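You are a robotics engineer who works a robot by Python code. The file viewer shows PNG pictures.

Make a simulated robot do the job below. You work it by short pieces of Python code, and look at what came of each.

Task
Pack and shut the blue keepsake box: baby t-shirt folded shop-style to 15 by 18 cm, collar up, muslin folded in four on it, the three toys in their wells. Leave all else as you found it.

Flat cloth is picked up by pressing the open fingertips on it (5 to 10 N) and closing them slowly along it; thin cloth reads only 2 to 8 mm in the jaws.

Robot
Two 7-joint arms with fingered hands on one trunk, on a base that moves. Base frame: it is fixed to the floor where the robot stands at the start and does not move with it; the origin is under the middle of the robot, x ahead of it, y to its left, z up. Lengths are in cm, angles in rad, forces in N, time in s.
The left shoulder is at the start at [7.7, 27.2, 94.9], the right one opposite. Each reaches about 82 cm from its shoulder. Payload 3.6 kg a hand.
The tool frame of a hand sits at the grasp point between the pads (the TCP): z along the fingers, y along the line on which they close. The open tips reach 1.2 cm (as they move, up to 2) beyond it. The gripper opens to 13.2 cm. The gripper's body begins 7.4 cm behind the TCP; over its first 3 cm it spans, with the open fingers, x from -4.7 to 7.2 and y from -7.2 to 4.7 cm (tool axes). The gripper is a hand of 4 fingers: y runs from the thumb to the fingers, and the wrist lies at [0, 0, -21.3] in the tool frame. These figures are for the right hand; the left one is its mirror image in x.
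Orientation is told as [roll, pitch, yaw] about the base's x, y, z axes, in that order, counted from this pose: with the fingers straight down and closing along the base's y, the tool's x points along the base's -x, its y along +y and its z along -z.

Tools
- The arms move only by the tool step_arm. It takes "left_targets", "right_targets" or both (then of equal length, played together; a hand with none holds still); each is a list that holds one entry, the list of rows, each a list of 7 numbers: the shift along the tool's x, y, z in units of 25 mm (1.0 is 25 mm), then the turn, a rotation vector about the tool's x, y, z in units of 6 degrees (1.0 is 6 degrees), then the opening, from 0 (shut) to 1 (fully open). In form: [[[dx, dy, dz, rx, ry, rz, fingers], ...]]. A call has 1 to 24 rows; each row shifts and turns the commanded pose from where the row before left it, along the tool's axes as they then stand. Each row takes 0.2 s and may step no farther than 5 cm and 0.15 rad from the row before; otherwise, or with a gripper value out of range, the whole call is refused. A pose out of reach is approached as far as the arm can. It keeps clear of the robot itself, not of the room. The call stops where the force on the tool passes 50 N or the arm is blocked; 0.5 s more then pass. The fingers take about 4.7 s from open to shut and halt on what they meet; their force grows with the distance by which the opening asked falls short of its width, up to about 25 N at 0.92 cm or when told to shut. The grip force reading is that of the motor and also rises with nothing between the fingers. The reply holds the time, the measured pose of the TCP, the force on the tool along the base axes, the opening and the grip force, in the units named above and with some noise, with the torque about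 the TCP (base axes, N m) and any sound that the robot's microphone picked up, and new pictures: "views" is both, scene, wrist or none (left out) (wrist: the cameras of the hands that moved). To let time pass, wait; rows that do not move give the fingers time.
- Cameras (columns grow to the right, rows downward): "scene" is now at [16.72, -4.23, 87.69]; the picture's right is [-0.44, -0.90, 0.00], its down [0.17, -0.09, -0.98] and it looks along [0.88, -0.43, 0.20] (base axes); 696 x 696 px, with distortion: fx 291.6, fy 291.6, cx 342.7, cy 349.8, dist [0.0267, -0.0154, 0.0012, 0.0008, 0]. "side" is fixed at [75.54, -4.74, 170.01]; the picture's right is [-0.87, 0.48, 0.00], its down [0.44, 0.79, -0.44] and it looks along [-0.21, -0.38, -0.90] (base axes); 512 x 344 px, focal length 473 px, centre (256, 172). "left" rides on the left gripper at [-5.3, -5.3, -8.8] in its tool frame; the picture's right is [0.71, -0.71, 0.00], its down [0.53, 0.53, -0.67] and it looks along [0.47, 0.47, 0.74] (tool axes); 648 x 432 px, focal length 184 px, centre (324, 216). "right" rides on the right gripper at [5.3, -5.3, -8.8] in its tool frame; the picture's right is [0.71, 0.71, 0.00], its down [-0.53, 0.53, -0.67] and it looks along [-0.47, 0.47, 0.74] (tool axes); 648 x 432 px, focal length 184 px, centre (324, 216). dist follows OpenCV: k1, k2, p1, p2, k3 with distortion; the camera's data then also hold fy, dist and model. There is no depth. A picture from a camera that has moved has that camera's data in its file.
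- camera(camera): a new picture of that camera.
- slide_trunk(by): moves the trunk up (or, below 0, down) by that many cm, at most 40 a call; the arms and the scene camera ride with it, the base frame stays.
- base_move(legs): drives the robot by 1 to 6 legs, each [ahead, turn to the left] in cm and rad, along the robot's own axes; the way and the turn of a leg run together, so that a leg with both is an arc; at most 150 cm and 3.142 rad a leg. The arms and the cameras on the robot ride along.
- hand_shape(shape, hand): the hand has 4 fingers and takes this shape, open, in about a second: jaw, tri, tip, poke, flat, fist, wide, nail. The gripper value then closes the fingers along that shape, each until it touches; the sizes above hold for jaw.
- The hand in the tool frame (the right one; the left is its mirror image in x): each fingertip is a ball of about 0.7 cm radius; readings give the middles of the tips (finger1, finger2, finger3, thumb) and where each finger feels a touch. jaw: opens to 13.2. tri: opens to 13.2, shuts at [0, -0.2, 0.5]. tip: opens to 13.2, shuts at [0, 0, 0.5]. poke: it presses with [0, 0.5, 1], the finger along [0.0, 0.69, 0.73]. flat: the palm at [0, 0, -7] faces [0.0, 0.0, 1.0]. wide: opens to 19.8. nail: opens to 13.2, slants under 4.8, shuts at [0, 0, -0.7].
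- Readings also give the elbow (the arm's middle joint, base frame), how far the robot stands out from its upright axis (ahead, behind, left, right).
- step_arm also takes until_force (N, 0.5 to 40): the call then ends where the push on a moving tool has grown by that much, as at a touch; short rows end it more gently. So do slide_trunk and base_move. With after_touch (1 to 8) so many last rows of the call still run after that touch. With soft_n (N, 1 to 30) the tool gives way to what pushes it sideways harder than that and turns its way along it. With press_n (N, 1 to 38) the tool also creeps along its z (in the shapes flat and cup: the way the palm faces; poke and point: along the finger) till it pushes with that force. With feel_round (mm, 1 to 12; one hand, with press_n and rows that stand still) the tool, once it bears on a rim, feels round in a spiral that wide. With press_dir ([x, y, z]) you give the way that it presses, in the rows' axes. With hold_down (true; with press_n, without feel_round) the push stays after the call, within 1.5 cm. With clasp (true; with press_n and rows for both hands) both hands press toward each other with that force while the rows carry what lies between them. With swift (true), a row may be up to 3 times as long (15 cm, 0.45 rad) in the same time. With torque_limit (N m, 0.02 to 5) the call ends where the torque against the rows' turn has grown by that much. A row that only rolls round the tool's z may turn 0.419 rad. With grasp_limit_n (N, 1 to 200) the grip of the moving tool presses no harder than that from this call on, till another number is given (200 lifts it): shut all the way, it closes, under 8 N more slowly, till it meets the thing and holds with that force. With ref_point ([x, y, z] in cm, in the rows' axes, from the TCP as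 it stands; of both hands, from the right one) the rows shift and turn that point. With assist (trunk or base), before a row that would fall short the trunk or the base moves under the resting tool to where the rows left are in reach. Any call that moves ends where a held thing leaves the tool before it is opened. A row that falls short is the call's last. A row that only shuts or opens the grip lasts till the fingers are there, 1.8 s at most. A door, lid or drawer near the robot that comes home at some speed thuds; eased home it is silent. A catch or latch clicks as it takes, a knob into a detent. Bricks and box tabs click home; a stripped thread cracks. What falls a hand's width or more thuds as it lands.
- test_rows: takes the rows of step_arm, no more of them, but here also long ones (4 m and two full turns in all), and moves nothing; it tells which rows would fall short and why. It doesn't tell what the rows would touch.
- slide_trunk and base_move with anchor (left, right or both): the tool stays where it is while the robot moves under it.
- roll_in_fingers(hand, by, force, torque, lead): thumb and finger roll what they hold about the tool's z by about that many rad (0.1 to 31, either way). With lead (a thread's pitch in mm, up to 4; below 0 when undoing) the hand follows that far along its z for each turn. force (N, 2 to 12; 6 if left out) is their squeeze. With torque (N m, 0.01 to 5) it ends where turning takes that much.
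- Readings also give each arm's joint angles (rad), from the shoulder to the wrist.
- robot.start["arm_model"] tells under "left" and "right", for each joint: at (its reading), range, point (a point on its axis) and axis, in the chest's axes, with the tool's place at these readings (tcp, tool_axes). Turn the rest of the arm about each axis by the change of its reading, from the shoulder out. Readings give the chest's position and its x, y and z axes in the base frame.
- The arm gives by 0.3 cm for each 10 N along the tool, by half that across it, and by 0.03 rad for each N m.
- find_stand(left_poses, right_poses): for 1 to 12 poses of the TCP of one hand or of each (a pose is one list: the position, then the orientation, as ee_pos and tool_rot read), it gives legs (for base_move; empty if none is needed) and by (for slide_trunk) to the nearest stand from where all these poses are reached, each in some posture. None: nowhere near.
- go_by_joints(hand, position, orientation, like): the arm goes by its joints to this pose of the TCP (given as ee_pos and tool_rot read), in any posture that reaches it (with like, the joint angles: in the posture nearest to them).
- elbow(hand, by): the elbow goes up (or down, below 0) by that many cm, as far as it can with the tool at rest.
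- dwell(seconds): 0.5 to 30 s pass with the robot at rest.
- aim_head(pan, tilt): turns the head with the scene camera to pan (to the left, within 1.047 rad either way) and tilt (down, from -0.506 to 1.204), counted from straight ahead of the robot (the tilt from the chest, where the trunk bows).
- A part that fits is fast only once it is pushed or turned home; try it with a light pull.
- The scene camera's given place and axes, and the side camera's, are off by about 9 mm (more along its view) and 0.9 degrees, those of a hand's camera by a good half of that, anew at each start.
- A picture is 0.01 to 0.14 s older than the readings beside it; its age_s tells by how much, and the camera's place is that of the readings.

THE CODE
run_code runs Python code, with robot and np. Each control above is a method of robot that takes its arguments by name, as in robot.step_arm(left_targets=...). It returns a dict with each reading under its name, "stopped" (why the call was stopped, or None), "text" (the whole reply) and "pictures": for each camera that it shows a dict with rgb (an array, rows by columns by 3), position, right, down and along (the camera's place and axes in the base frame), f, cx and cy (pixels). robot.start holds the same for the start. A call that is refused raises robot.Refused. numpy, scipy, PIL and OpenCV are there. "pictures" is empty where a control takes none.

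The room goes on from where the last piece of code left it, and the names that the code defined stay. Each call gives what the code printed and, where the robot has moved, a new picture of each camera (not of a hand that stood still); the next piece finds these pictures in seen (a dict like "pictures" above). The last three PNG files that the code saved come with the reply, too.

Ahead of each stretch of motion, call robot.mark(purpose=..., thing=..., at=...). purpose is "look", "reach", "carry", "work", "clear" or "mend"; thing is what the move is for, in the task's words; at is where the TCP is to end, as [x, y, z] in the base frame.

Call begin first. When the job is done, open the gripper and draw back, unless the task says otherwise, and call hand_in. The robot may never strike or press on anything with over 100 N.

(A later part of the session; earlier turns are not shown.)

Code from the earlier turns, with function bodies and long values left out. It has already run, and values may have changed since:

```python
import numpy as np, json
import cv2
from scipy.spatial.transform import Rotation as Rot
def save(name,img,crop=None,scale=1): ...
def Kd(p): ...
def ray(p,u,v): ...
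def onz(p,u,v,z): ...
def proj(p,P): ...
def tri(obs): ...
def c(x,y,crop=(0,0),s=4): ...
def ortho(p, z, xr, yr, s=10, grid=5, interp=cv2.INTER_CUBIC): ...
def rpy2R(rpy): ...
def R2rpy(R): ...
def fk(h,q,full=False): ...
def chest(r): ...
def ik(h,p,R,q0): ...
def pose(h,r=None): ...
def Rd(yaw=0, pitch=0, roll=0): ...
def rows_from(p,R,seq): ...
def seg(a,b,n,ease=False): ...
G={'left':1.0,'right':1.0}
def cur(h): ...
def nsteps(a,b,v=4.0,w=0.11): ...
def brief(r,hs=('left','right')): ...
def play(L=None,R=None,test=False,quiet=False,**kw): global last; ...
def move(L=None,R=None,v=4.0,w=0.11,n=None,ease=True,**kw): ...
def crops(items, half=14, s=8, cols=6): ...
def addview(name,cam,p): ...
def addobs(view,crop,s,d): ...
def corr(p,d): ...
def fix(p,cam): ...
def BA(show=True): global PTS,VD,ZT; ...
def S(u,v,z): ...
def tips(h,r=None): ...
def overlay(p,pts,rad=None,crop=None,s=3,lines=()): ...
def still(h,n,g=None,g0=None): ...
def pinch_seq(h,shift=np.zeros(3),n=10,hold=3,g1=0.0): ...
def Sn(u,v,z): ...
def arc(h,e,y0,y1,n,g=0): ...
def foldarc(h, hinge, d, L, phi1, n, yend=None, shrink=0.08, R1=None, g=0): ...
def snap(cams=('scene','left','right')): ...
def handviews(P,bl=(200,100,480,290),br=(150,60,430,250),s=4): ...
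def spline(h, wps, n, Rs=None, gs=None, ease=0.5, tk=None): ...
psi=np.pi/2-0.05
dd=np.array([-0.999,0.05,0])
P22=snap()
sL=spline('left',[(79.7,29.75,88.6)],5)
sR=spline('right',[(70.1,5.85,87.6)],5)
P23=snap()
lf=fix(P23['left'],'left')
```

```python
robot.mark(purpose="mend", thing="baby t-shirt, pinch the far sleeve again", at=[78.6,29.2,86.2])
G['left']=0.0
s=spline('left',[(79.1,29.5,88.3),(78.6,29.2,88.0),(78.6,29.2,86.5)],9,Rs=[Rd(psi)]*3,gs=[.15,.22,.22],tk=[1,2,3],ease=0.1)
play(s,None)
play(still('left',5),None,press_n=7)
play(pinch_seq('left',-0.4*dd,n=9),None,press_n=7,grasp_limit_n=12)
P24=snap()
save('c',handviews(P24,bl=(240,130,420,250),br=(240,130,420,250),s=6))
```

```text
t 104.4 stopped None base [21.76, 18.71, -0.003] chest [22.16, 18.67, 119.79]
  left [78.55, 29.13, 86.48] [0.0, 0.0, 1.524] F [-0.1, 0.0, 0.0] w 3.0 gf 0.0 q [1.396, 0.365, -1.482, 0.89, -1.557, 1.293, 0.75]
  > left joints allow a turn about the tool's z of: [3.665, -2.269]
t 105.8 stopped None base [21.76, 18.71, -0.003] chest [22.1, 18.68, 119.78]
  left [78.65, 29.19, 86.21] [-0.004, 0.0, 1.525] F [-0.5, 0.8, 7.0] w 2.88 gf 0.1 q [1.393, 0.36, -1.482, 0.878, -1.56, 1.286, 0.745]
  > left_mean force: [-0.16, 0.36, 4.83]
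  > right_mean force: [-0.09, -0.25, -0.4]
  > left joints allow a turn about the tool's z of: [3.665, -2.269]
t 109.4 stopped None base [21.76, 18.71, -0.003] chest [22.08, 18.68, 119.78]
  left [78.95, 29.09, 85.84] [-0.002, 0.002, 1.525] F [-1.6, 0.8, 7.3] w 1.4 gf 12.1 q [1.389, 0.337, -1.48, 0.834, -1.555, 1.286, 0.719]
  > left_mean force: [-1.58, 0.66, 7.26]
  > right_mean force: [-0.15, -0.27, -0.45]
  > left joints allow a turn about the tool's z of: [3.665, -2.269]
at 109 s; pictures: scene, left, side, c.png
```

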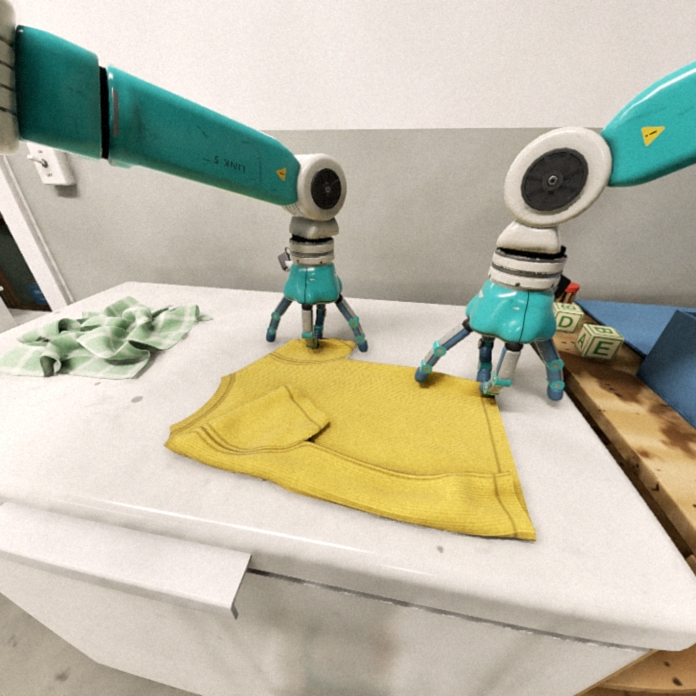

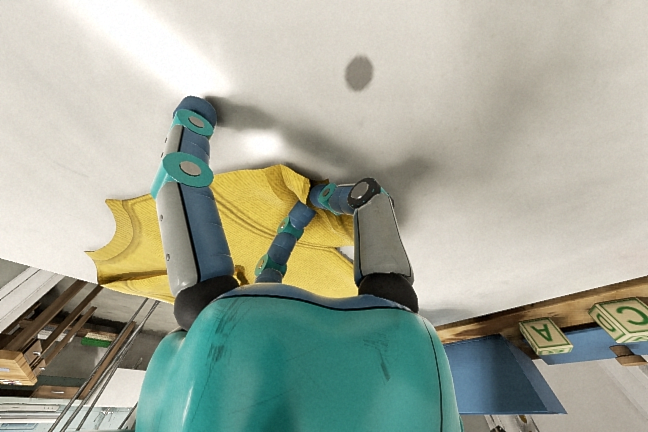

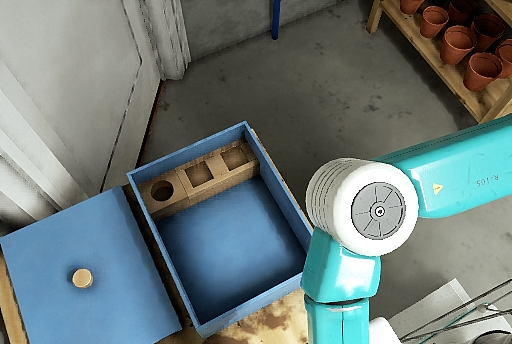

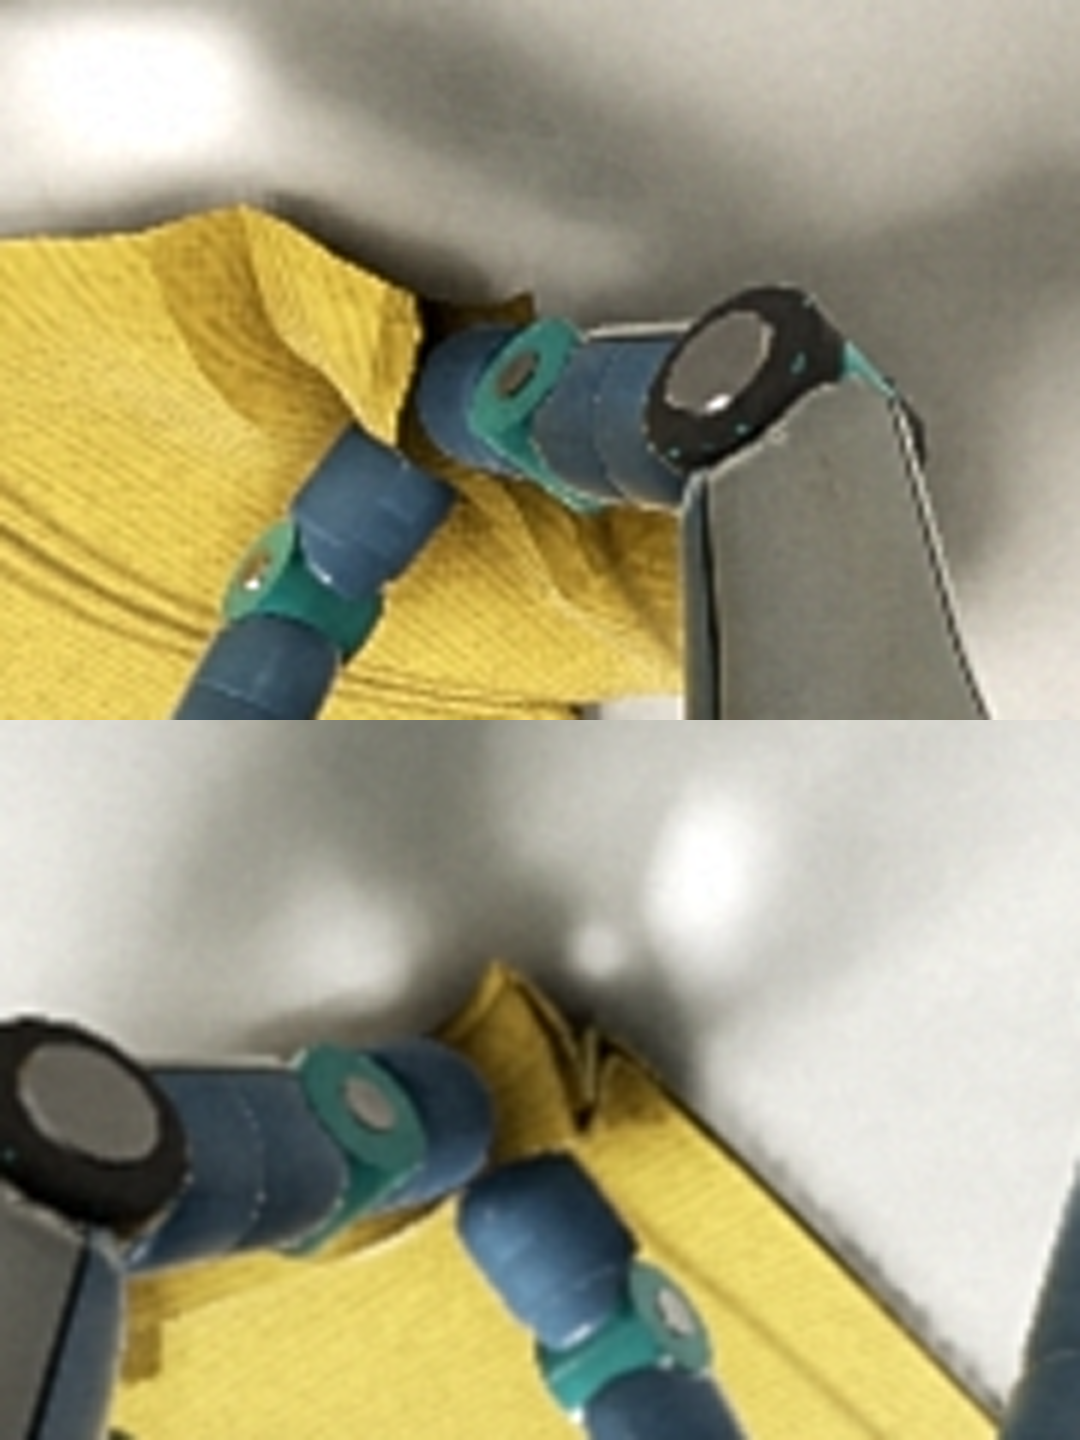

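```python
def ymask(im):
    h=cv2.cvtColor(im,cv2.COLOR_RGB2HSV)
    m=((h[...,0]>15)&(h[...,0]<35)&(h[...,1]>95)&(h[...,2]>60)).astype(np.uint8)
    m=cv2.morphologyEx(m,cv2.MORPH_OPEN,np.ones((3,3),np.uint8)); return m
def edges(p,z,ys,xr=(46,90),yr=(-2,48),s=10):
    m=ymask(ortho(p,z,xr,yr,s,0)); out=[]
    for y in ys:
        col=np.nonzero(m[:,int((yr[1]-y)*s)])[0]
        out.append((y,round(xr[1]-col.max()/s,1),round(xr[1]-col.min()/s,1)) if len(col) else (y,None,None))
    return out
sc=fix(P24['scene'],'scene')
print(edges(sc,85.5,[7,10,14,18,22,26,30,34,37]))
save('a',ortho(sc,85.4,(46,86),(-2,48),24))
```

```text
[(7, np.float64(52.7), np.float64(72.5)), (10, np.float64(52.5), np.float64(73.3)), (14, np.float64(52.6), np.float64(74.2)), (18, np.float64(52.9), np.float64(74.4)), (22, np.float64(53.4), np.float64(74.7)), (26, np.float64(53.9), np.float64(80.8)), (30, np.float64(54.8), np.float64(79.8)), (34, np.float64(55.2), np.float64(77.0)), (37, np.float64(55.9), np.float64(71.2))]
at 109 s; pictures: a.png
```

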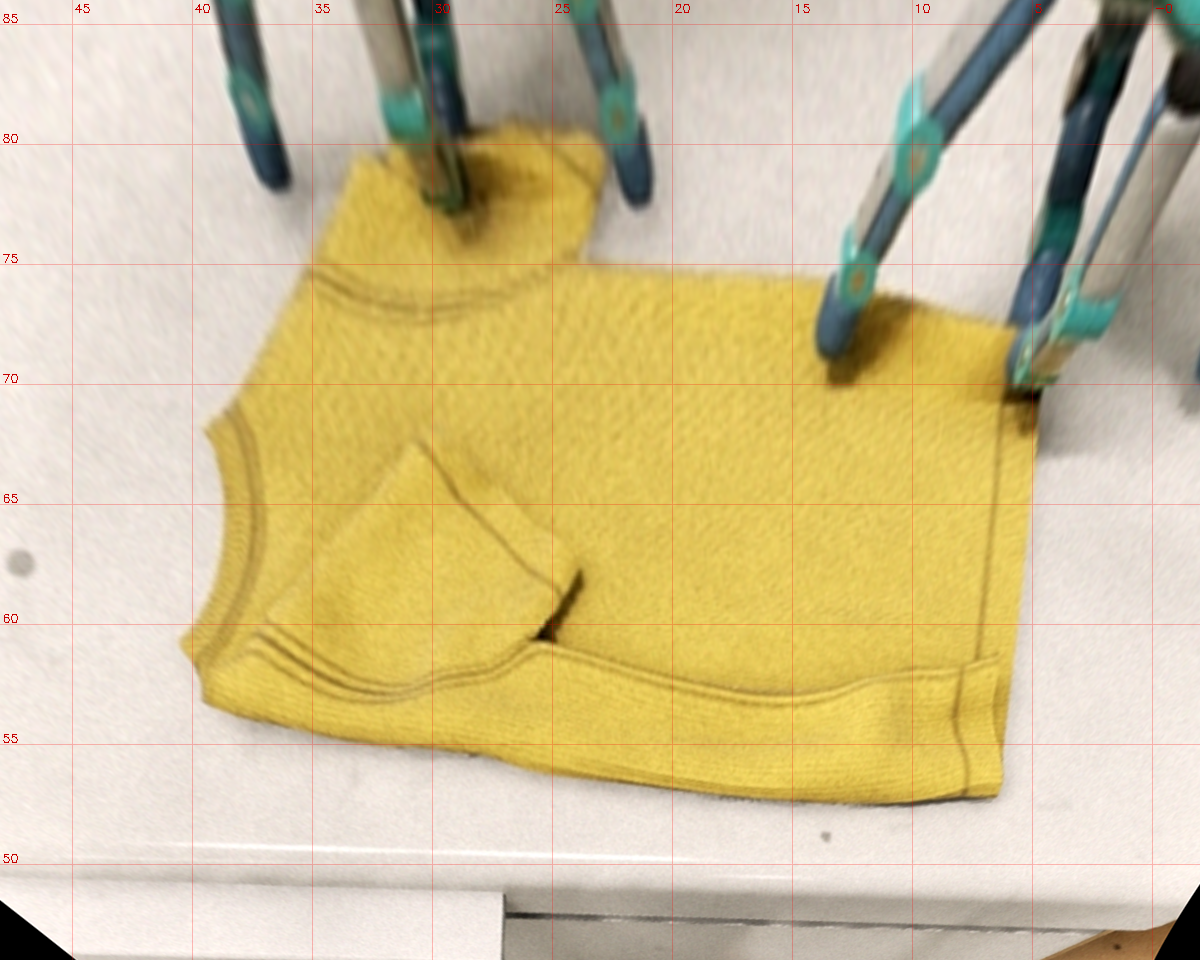

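```python
def Rl(yawf,pitch,yaw): return Rot.from_euler('z',yawf).as_matrix()@Rd(yaw,pitch)
dd=np.array([-0.995,0.10,0]); yf=-0.09
sL=foldarc('left',(69.4,30.05),dd,9.9,np.radians(17),22,R1=Rl(yf,-0.62,np.pi/2),shrink=0.04)
sR=foldarc('right',(67.35,6.07),dd,2.45,np.radians(59),22,R1=Rl(yf,-0.72,np.pi/2),shrink=0.0)
print(sL[-1][0],sR[-1][0])
t=play(sL,sR,test=True)
if 'every row is in reach' in t['text']:
    robot.mark(purpose="work", thing="baby t-shirt, fold the far side in", at=sL[-1][0].tolist())
    play(sL,sR)
    P25=snap()
    save('a',ortho(fix(P25['scene'],'scene'),85.6,(46,86),(-2,48),24))
    save('b',np.hstack([ortho(fix(P25['left'],'left'),85.6,(48,78),(18,44),25),ortho(fix(P25['right'],'right'),85.6,(48,78),(-2,24),25)]))
    save('c',handviews(P25,bl=(200,100,480,290),br=(200,100,480,290)))
```

```text
[59.98 31.   88.59] [66.09  6.2  87.8 ]
every row is in reach
left fingertips at the last pose, as now bent (base frame): [[60.9, 38.6, 88.0], [59.4, 31.2, 87.8], [59.5, 23.6, 88.0], [60.6, 31.1, 88.6]]
right fingertips at the last pose, as now bent (base frame): [[65.7, -1.4, 87.4], [65.9, 6.2, 87.3], [67.0, 13.7, 87.5], [66.9, 6.1, 88.0]]
t 114.4 stopped None base [21.76, 18.71, -0.003] chest [22.15, 18.68, 119.83]
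  left [59.91, 31.12, 88.31] [-0.614, 0.002, 1.477] F [0.0, -0.8, -1.6] w 1.14 gf 12.0 q [1.307, 0.723, -1.733, 2.295, -2.641, 1.459, 1.967]
  right [66.11, 6.28, 87.76] [-0.722, -0.002, 1.48] F [1.2, 1.7, -0.4] w 1.08 gf 12.8 q [1.649, 0.52, -2.063, 2.068, -2.543, 1.285, 2.377]
  > left joints allow a turn about the tool's z of: [2.793, -1.571]
  > right joints allow a turn about the tool's z of: [1.396, -1.571]
at 114 s; pictures: scene, right, left, side, a.png, b.png, c.png
```

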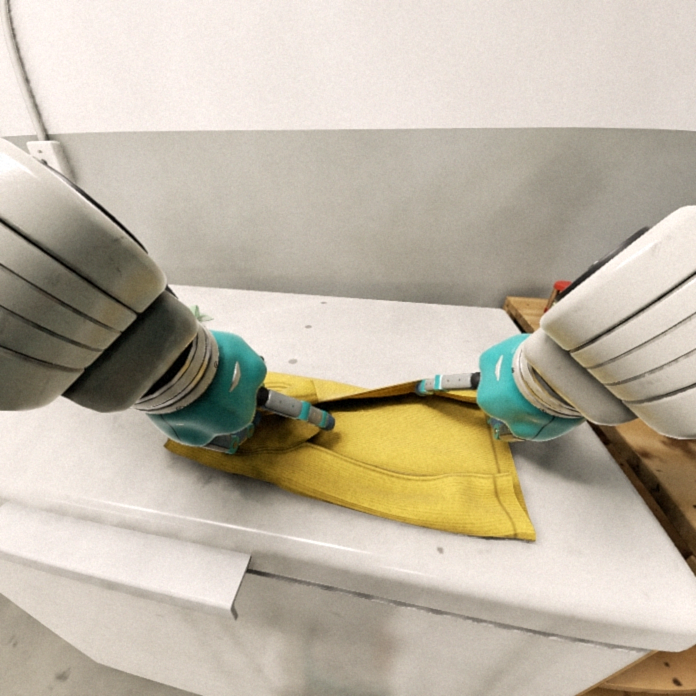

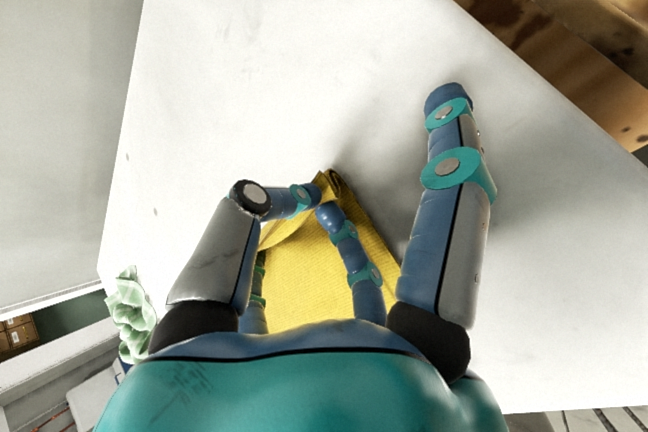

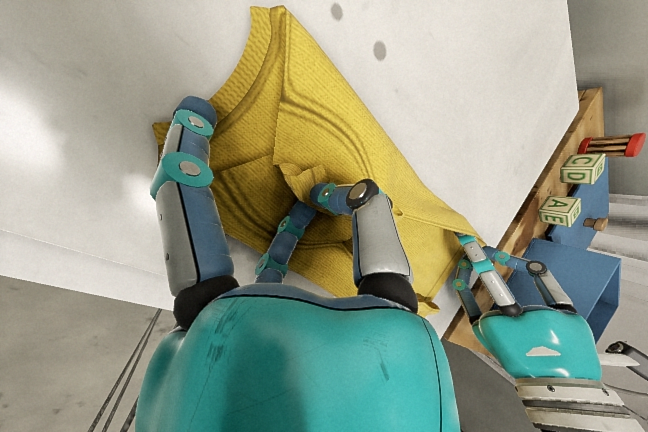

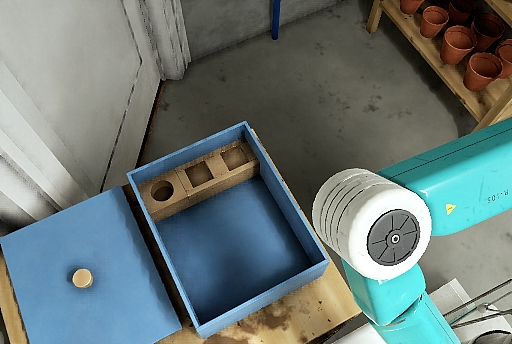

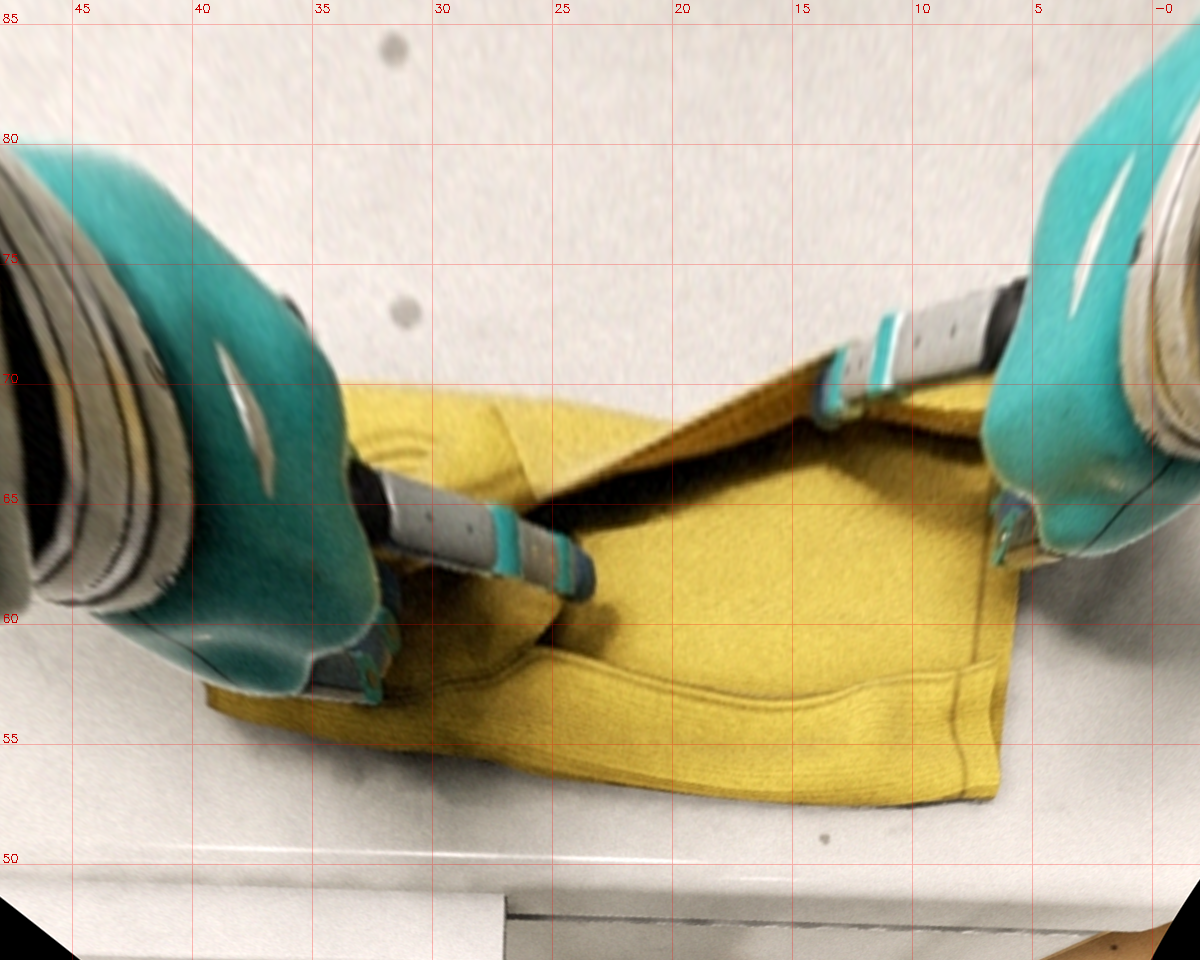

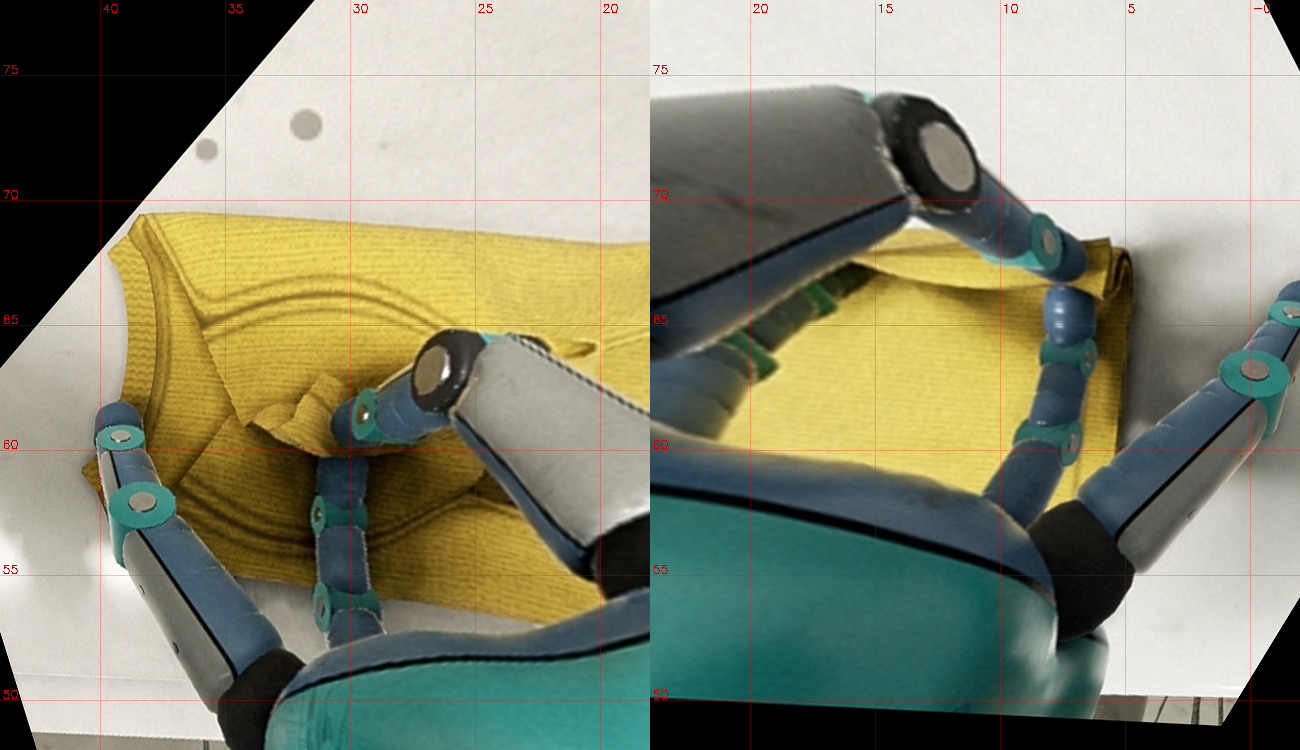

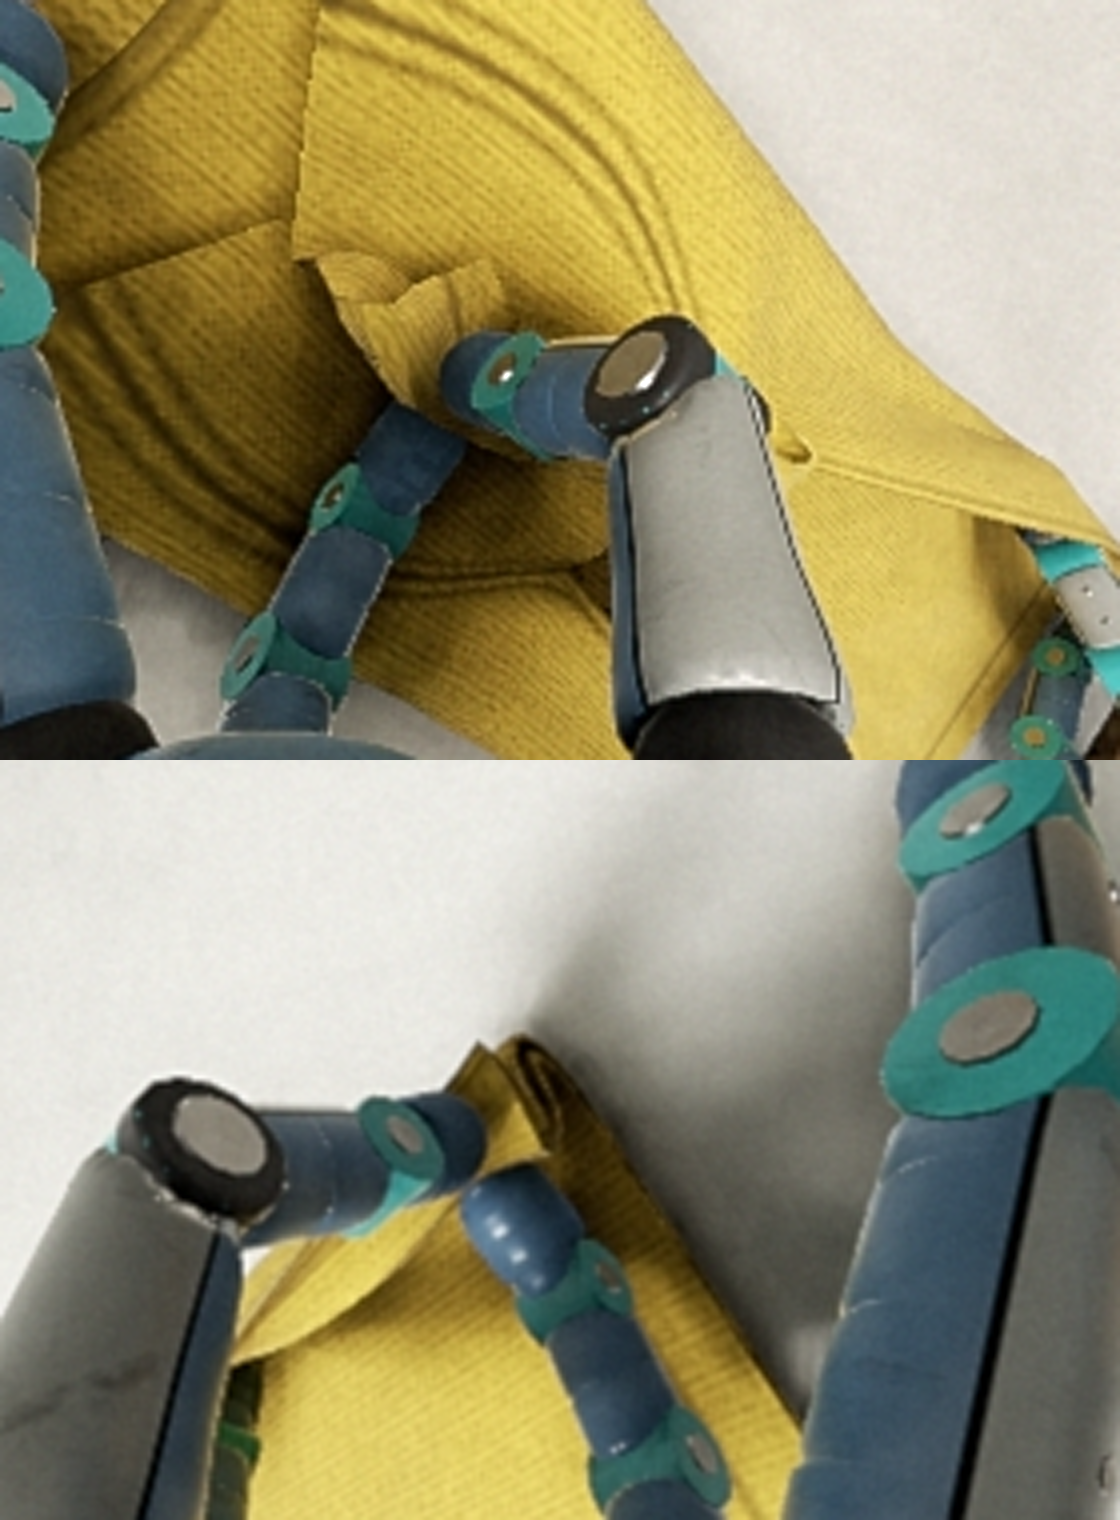

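```python
pl=pose('left')[0];pr=pose('right')[0];up=np.array([0,0,1.])
sL=spline('left',[pl+0.2*dd+0.2*up,pl+0.8*dd+0.5*up,pl+2.3*dd+0.6*up],9,gs=[.06,.13,.13],tk=[1,2,3.5],ease=0)
sR=spline('right',[pr+0.6*dd+0.1*up,pr+1.4*dd+0.35*up,pr+4.0*dd+0.5*up],9,gs=[.06,.13,.13],tk=[1,2,3.5],ease=0)
t=play(sL,sR,test=True)
robot.mark(purpose="clear", thing="baby t-shirt, let the far side go", at=sL[-1][0].tolist())
play(sL,sR)
P26=snap()
save('b',np.hstack([ortho(fix(P26['left'],'left'),85.8,(48,78),(18,44),25),ortho(fix(P26['right'],'right'),85.8,(48,78),(-2,24),25)]))
save('c',handviews(P26,bl=(200,60,480,250),br=(200,100,480,290)))
```

```text
every row is in reach
left fingertips at the last pose, as now bent (base frame): [[58.6, 38.8, 88.6], [57.3, 31.4, 88.4], [57.2, 23.9, 88.6], [58.4, 31.3, 89.1]]
right fingertips at the last pose, as now bent (base frame): [[61.7, -1.0, 87.9], [61.8, 6.6, 87.8], [63.0, 14.1, 88.0], [62.9, 6.5, 88.5]]
t 116.8 stopped None base [21.76, 18.71, -0.003] chest [22.14, 18.68, 119.79]
  left [57.66, 31.34, 88.95] [-0.613, 0.002, 1.479] F [-0.3, -0.2, -1.7] w 1.56 gf 0.0 q [1.311, 0.714, -1.747, 2.374, -2.649, 1.529, 2.019]
  right [62.17, 6.59, 88.33] [-0.723, -0.005, 1.48] F [1.2, 1.2, -0.3] w 1.76 gf 0.1 q [1.634, 0.497, -2.042, 2.187, -2.552, 1.412, 2.447]
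  > left joints allow a turn about the tool's z of: [2.793, -1.571]
  > right joints allow a turn about the tool's z of: [1.222, -1.571]
at 117 s; pictures: scene, right, left, side, b.png, c.png
```

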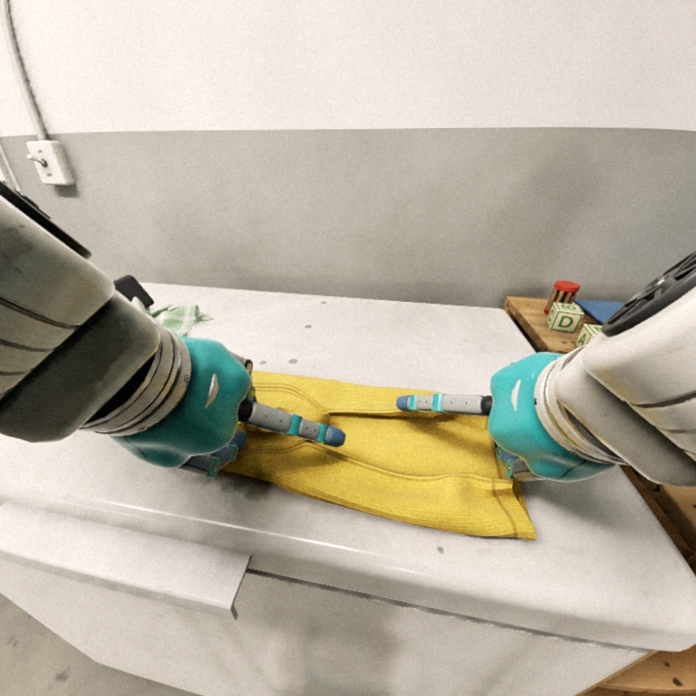

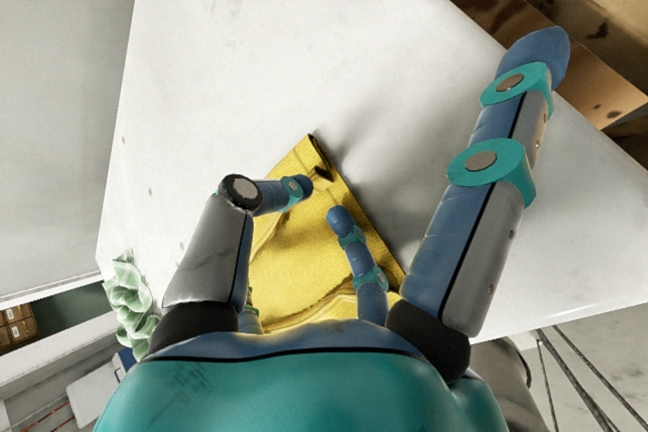

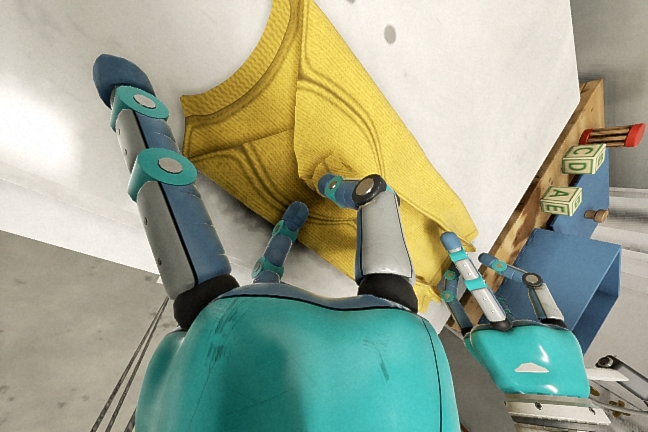

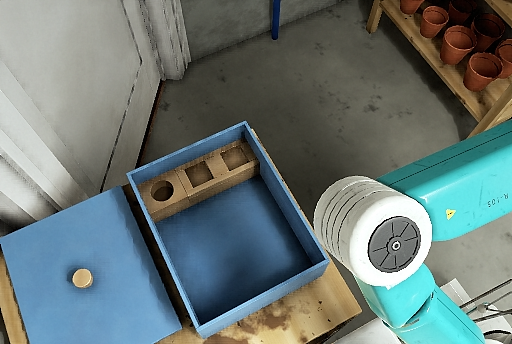

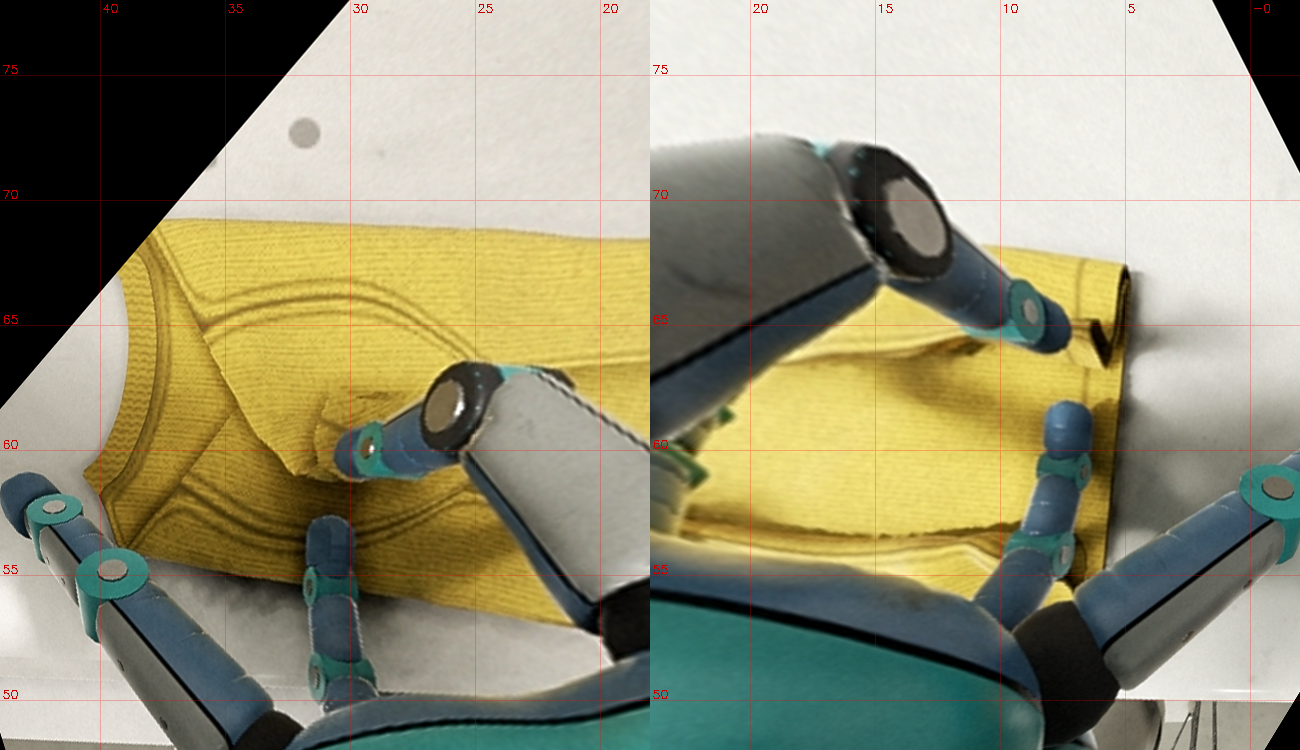

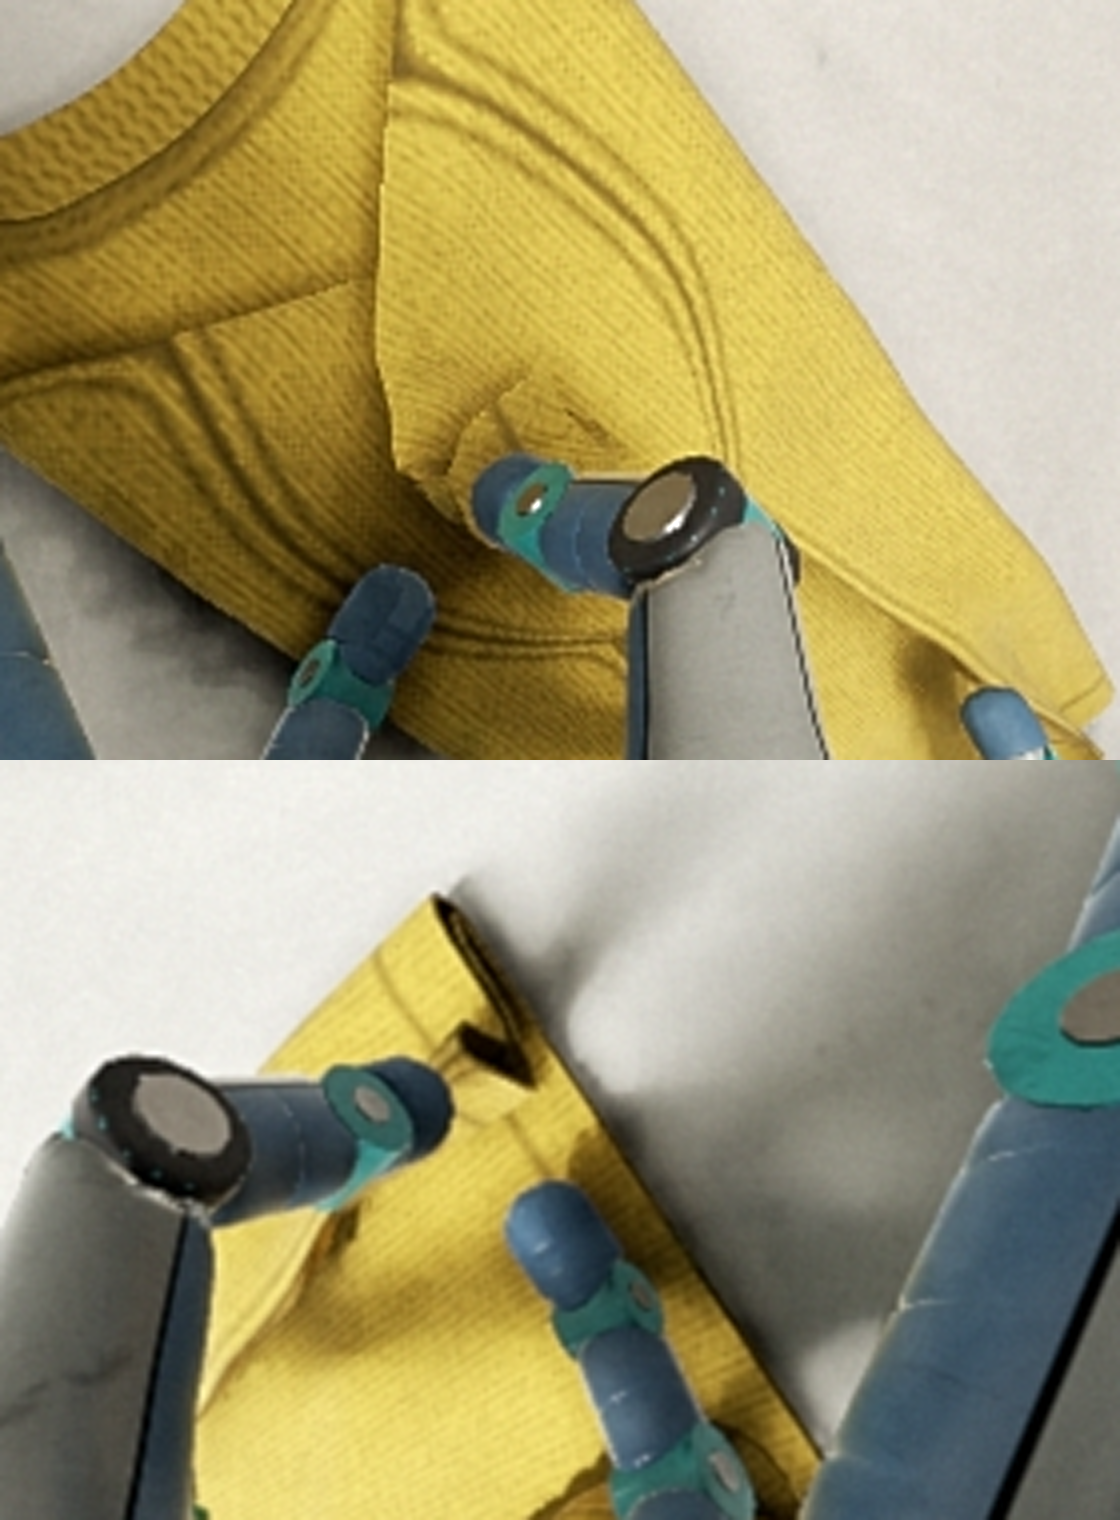

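```python
Rb=Rl(yf,0.16,np.pi/2); Rm=Rl(yf,-0.25,np.pi/2)
# thumb sits 2.45 cm beyond the TCP and 0.4 cm lower in the brushing lean
sL=spline('left',[(59.3,30.9,90.6),(61.6,30.4,90.2),(61.7,30.4,88.4)],16,Rs=[Rm,Rb,Rb],gs=[.2,.27,.27],tk=[1,2,2.7],ease=0.2)
sR=spline('right',[(62.8,6.6,89.8),(63.9,6.5,89.5),(63.9,6.5,87.8)],16,Rs=[Rm,Rb,Rb],gs=[.2,.27,.27],tk=[1,2,2.7],ease=0.2)
robot.mark(purpose="work", thing="baby t-shirt, smooth the far flap", at=[54.5,31,88.2])
play(sL,sR)
P27=snap()
save('b',P27['scene'],(150,340,560,560),3.4)
save('c',handviews(P27,bl=(200,100,480,290),br=(200,100,480,290)))
print(tips('left'),tips('right'))
```

```text
t 120.4 stopped None base [21.76, 18.71, -0.003] chest [22.15, 18.65, 119.83]
  left [61.74, 30.43, 88.33] [0.155, -0.004, 1.477] F [0.0, -0.1, 0.2] w 3.4 gf 0.1 q [1.388, 0.67, -1.536, 1.714, -1.539, 1.325, 1.206]
  right [63.92, 6.5, 87.66] [0.162, 0.007, 1.48] F [-0.2, -0.2, 0.0] w 3.58 gf 0.1 q [1.592, 0.625, -1.829, 1.602, -1.299, 1.082, 1.243]
  > left joints allow a turn about the tool's z of: [4.189, -1.745]
  > right joints allow a turn about the tool's z of: [2.269, -4.189]
[[62.74 39.96 89.28]
 [59.33 30.64 88.03]
 [60.91 21.55 88.71]
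 [64.05 30.21 87.45]] [[63.23 -3.01 88.6 ]
 [61.47  6.66 87.6 ]
 [64.94 15.98 88.48]
 [66.19  6.26 86.79]]
at 120 s; pictures: scene, right, left, side, b.png, c.png
```

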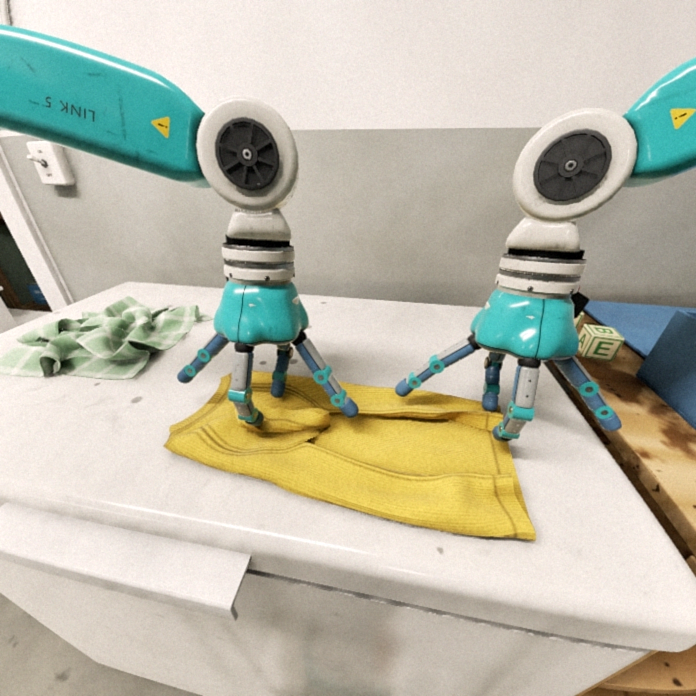

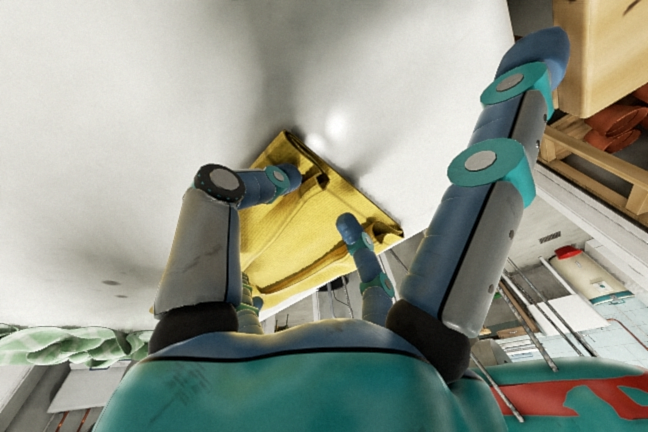

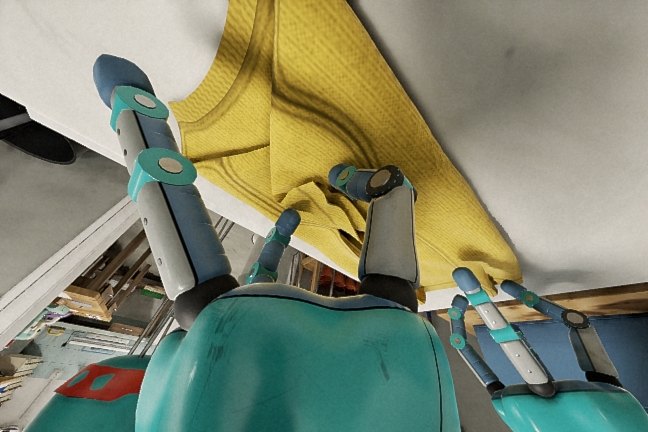

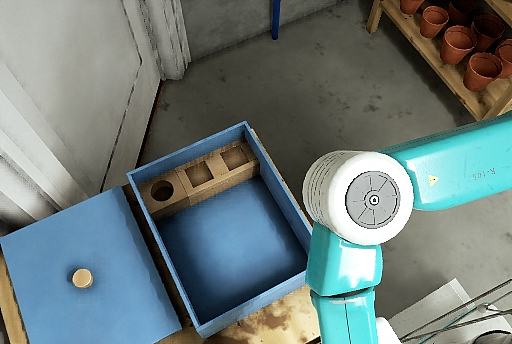

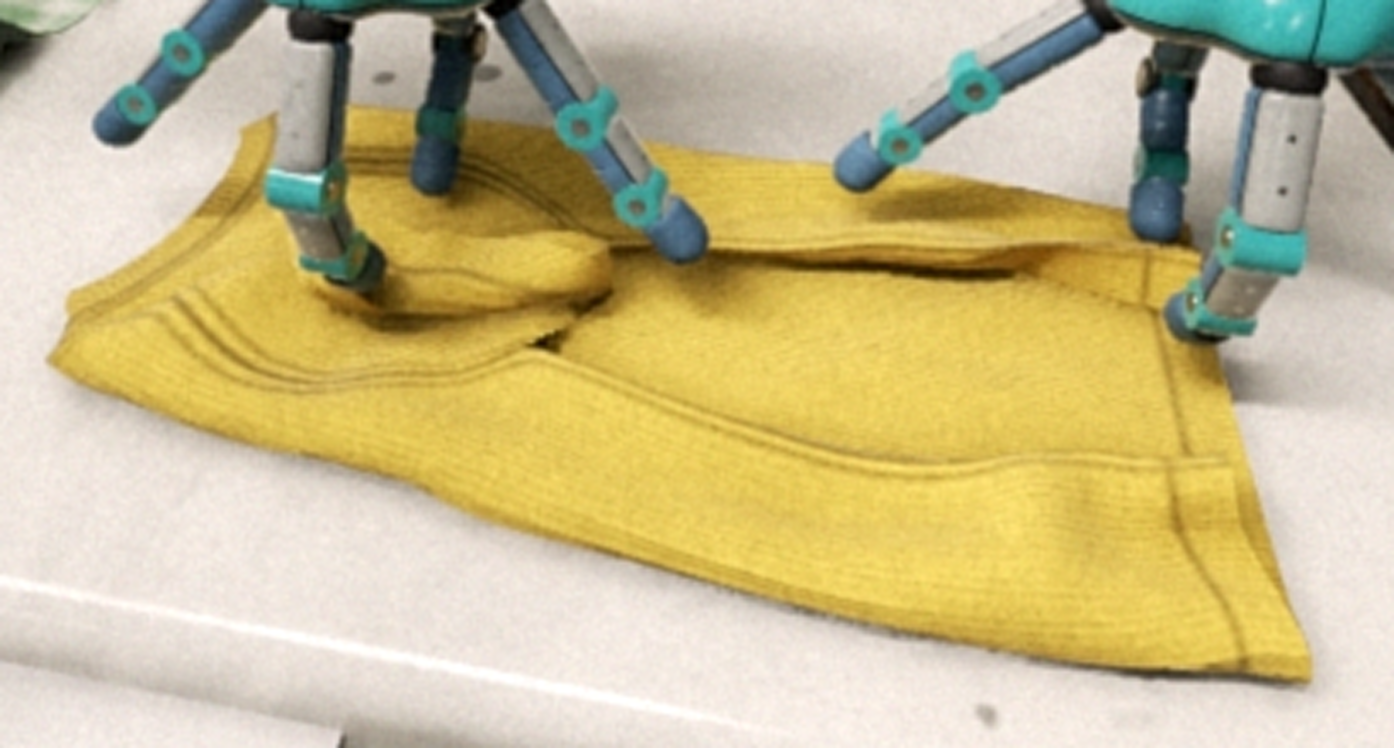

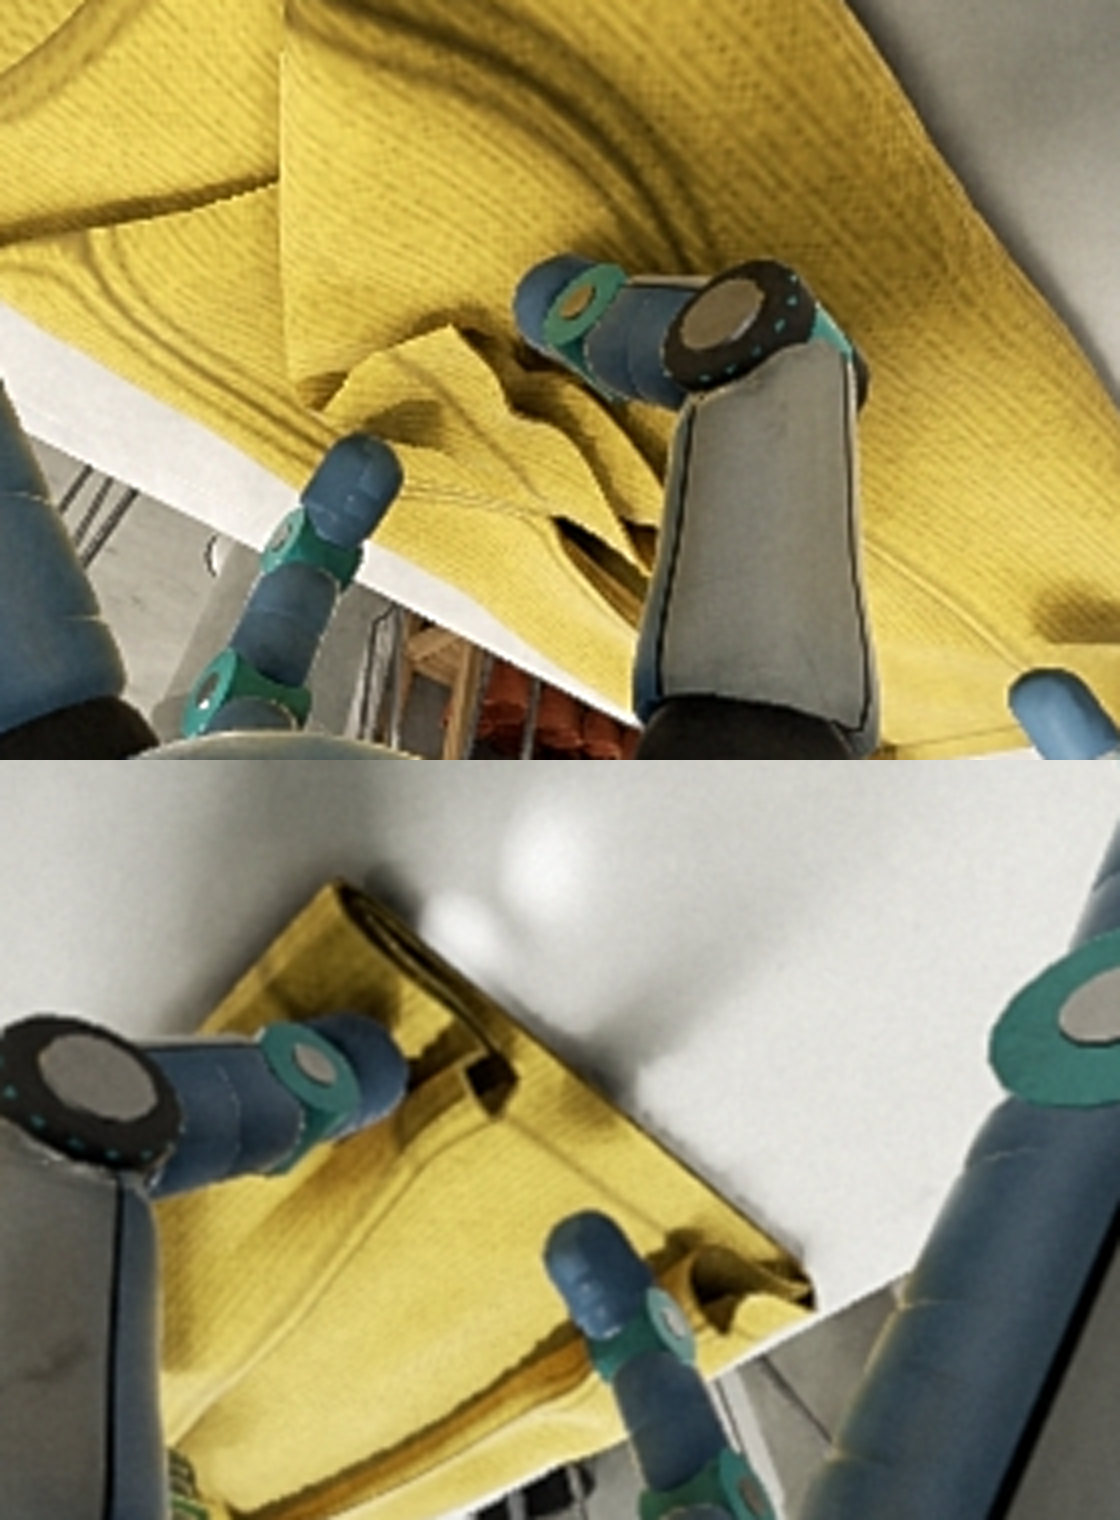

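```python
pl=pose('left')[0];pr=pose('right')[0]
sL=spline('left',[pl+1.5*dd-0.1*up,pl+7.5*dd-0.1*up+np.array([0,-0.8,0])],14,ease=0.2)
sR=spline('right',[pr+1*dd+0.05*up,pr+5.0*dd-0.05*up],14,ease=0.2)
play(sL,sR)
P28=snap()
save('b',P28['scene'],(130,340,560,560),3.2)
save('c',handviews(P28,bl=(200,40,480,230),br=(200,60,480,250)))
```

```text
t 123.7 stopped None base [21.76, 18.71, -0.003] chest [22.13, 18.69, 119.78]
  left [54.25, 30.33, 88.33] [0.157, -0.002, 1.477] F [-0.2, 0.0, 0.3] w 3.4 gf 0.0 q [1.391, 0.714, -1.583, 2.002, -1.614, 1.279, 1.459]
  right [58.97, 7.01, 87.72] [0.161, 0.005, 1.48] F [-0.2, -0.2, -0.4] w 3.58 gf 0.1 q [1.635, 0.651, -1.876, 1.81, -1.363, 1.002, 1.424]
  > left joints allow a turn about the tool's z of: [4.363, -1.571]
  > right joints allow a turn about the tool's z of: [2.269, -4.363]
at 124 s; pictures: scene, right, left, side, b.png, c.png
```

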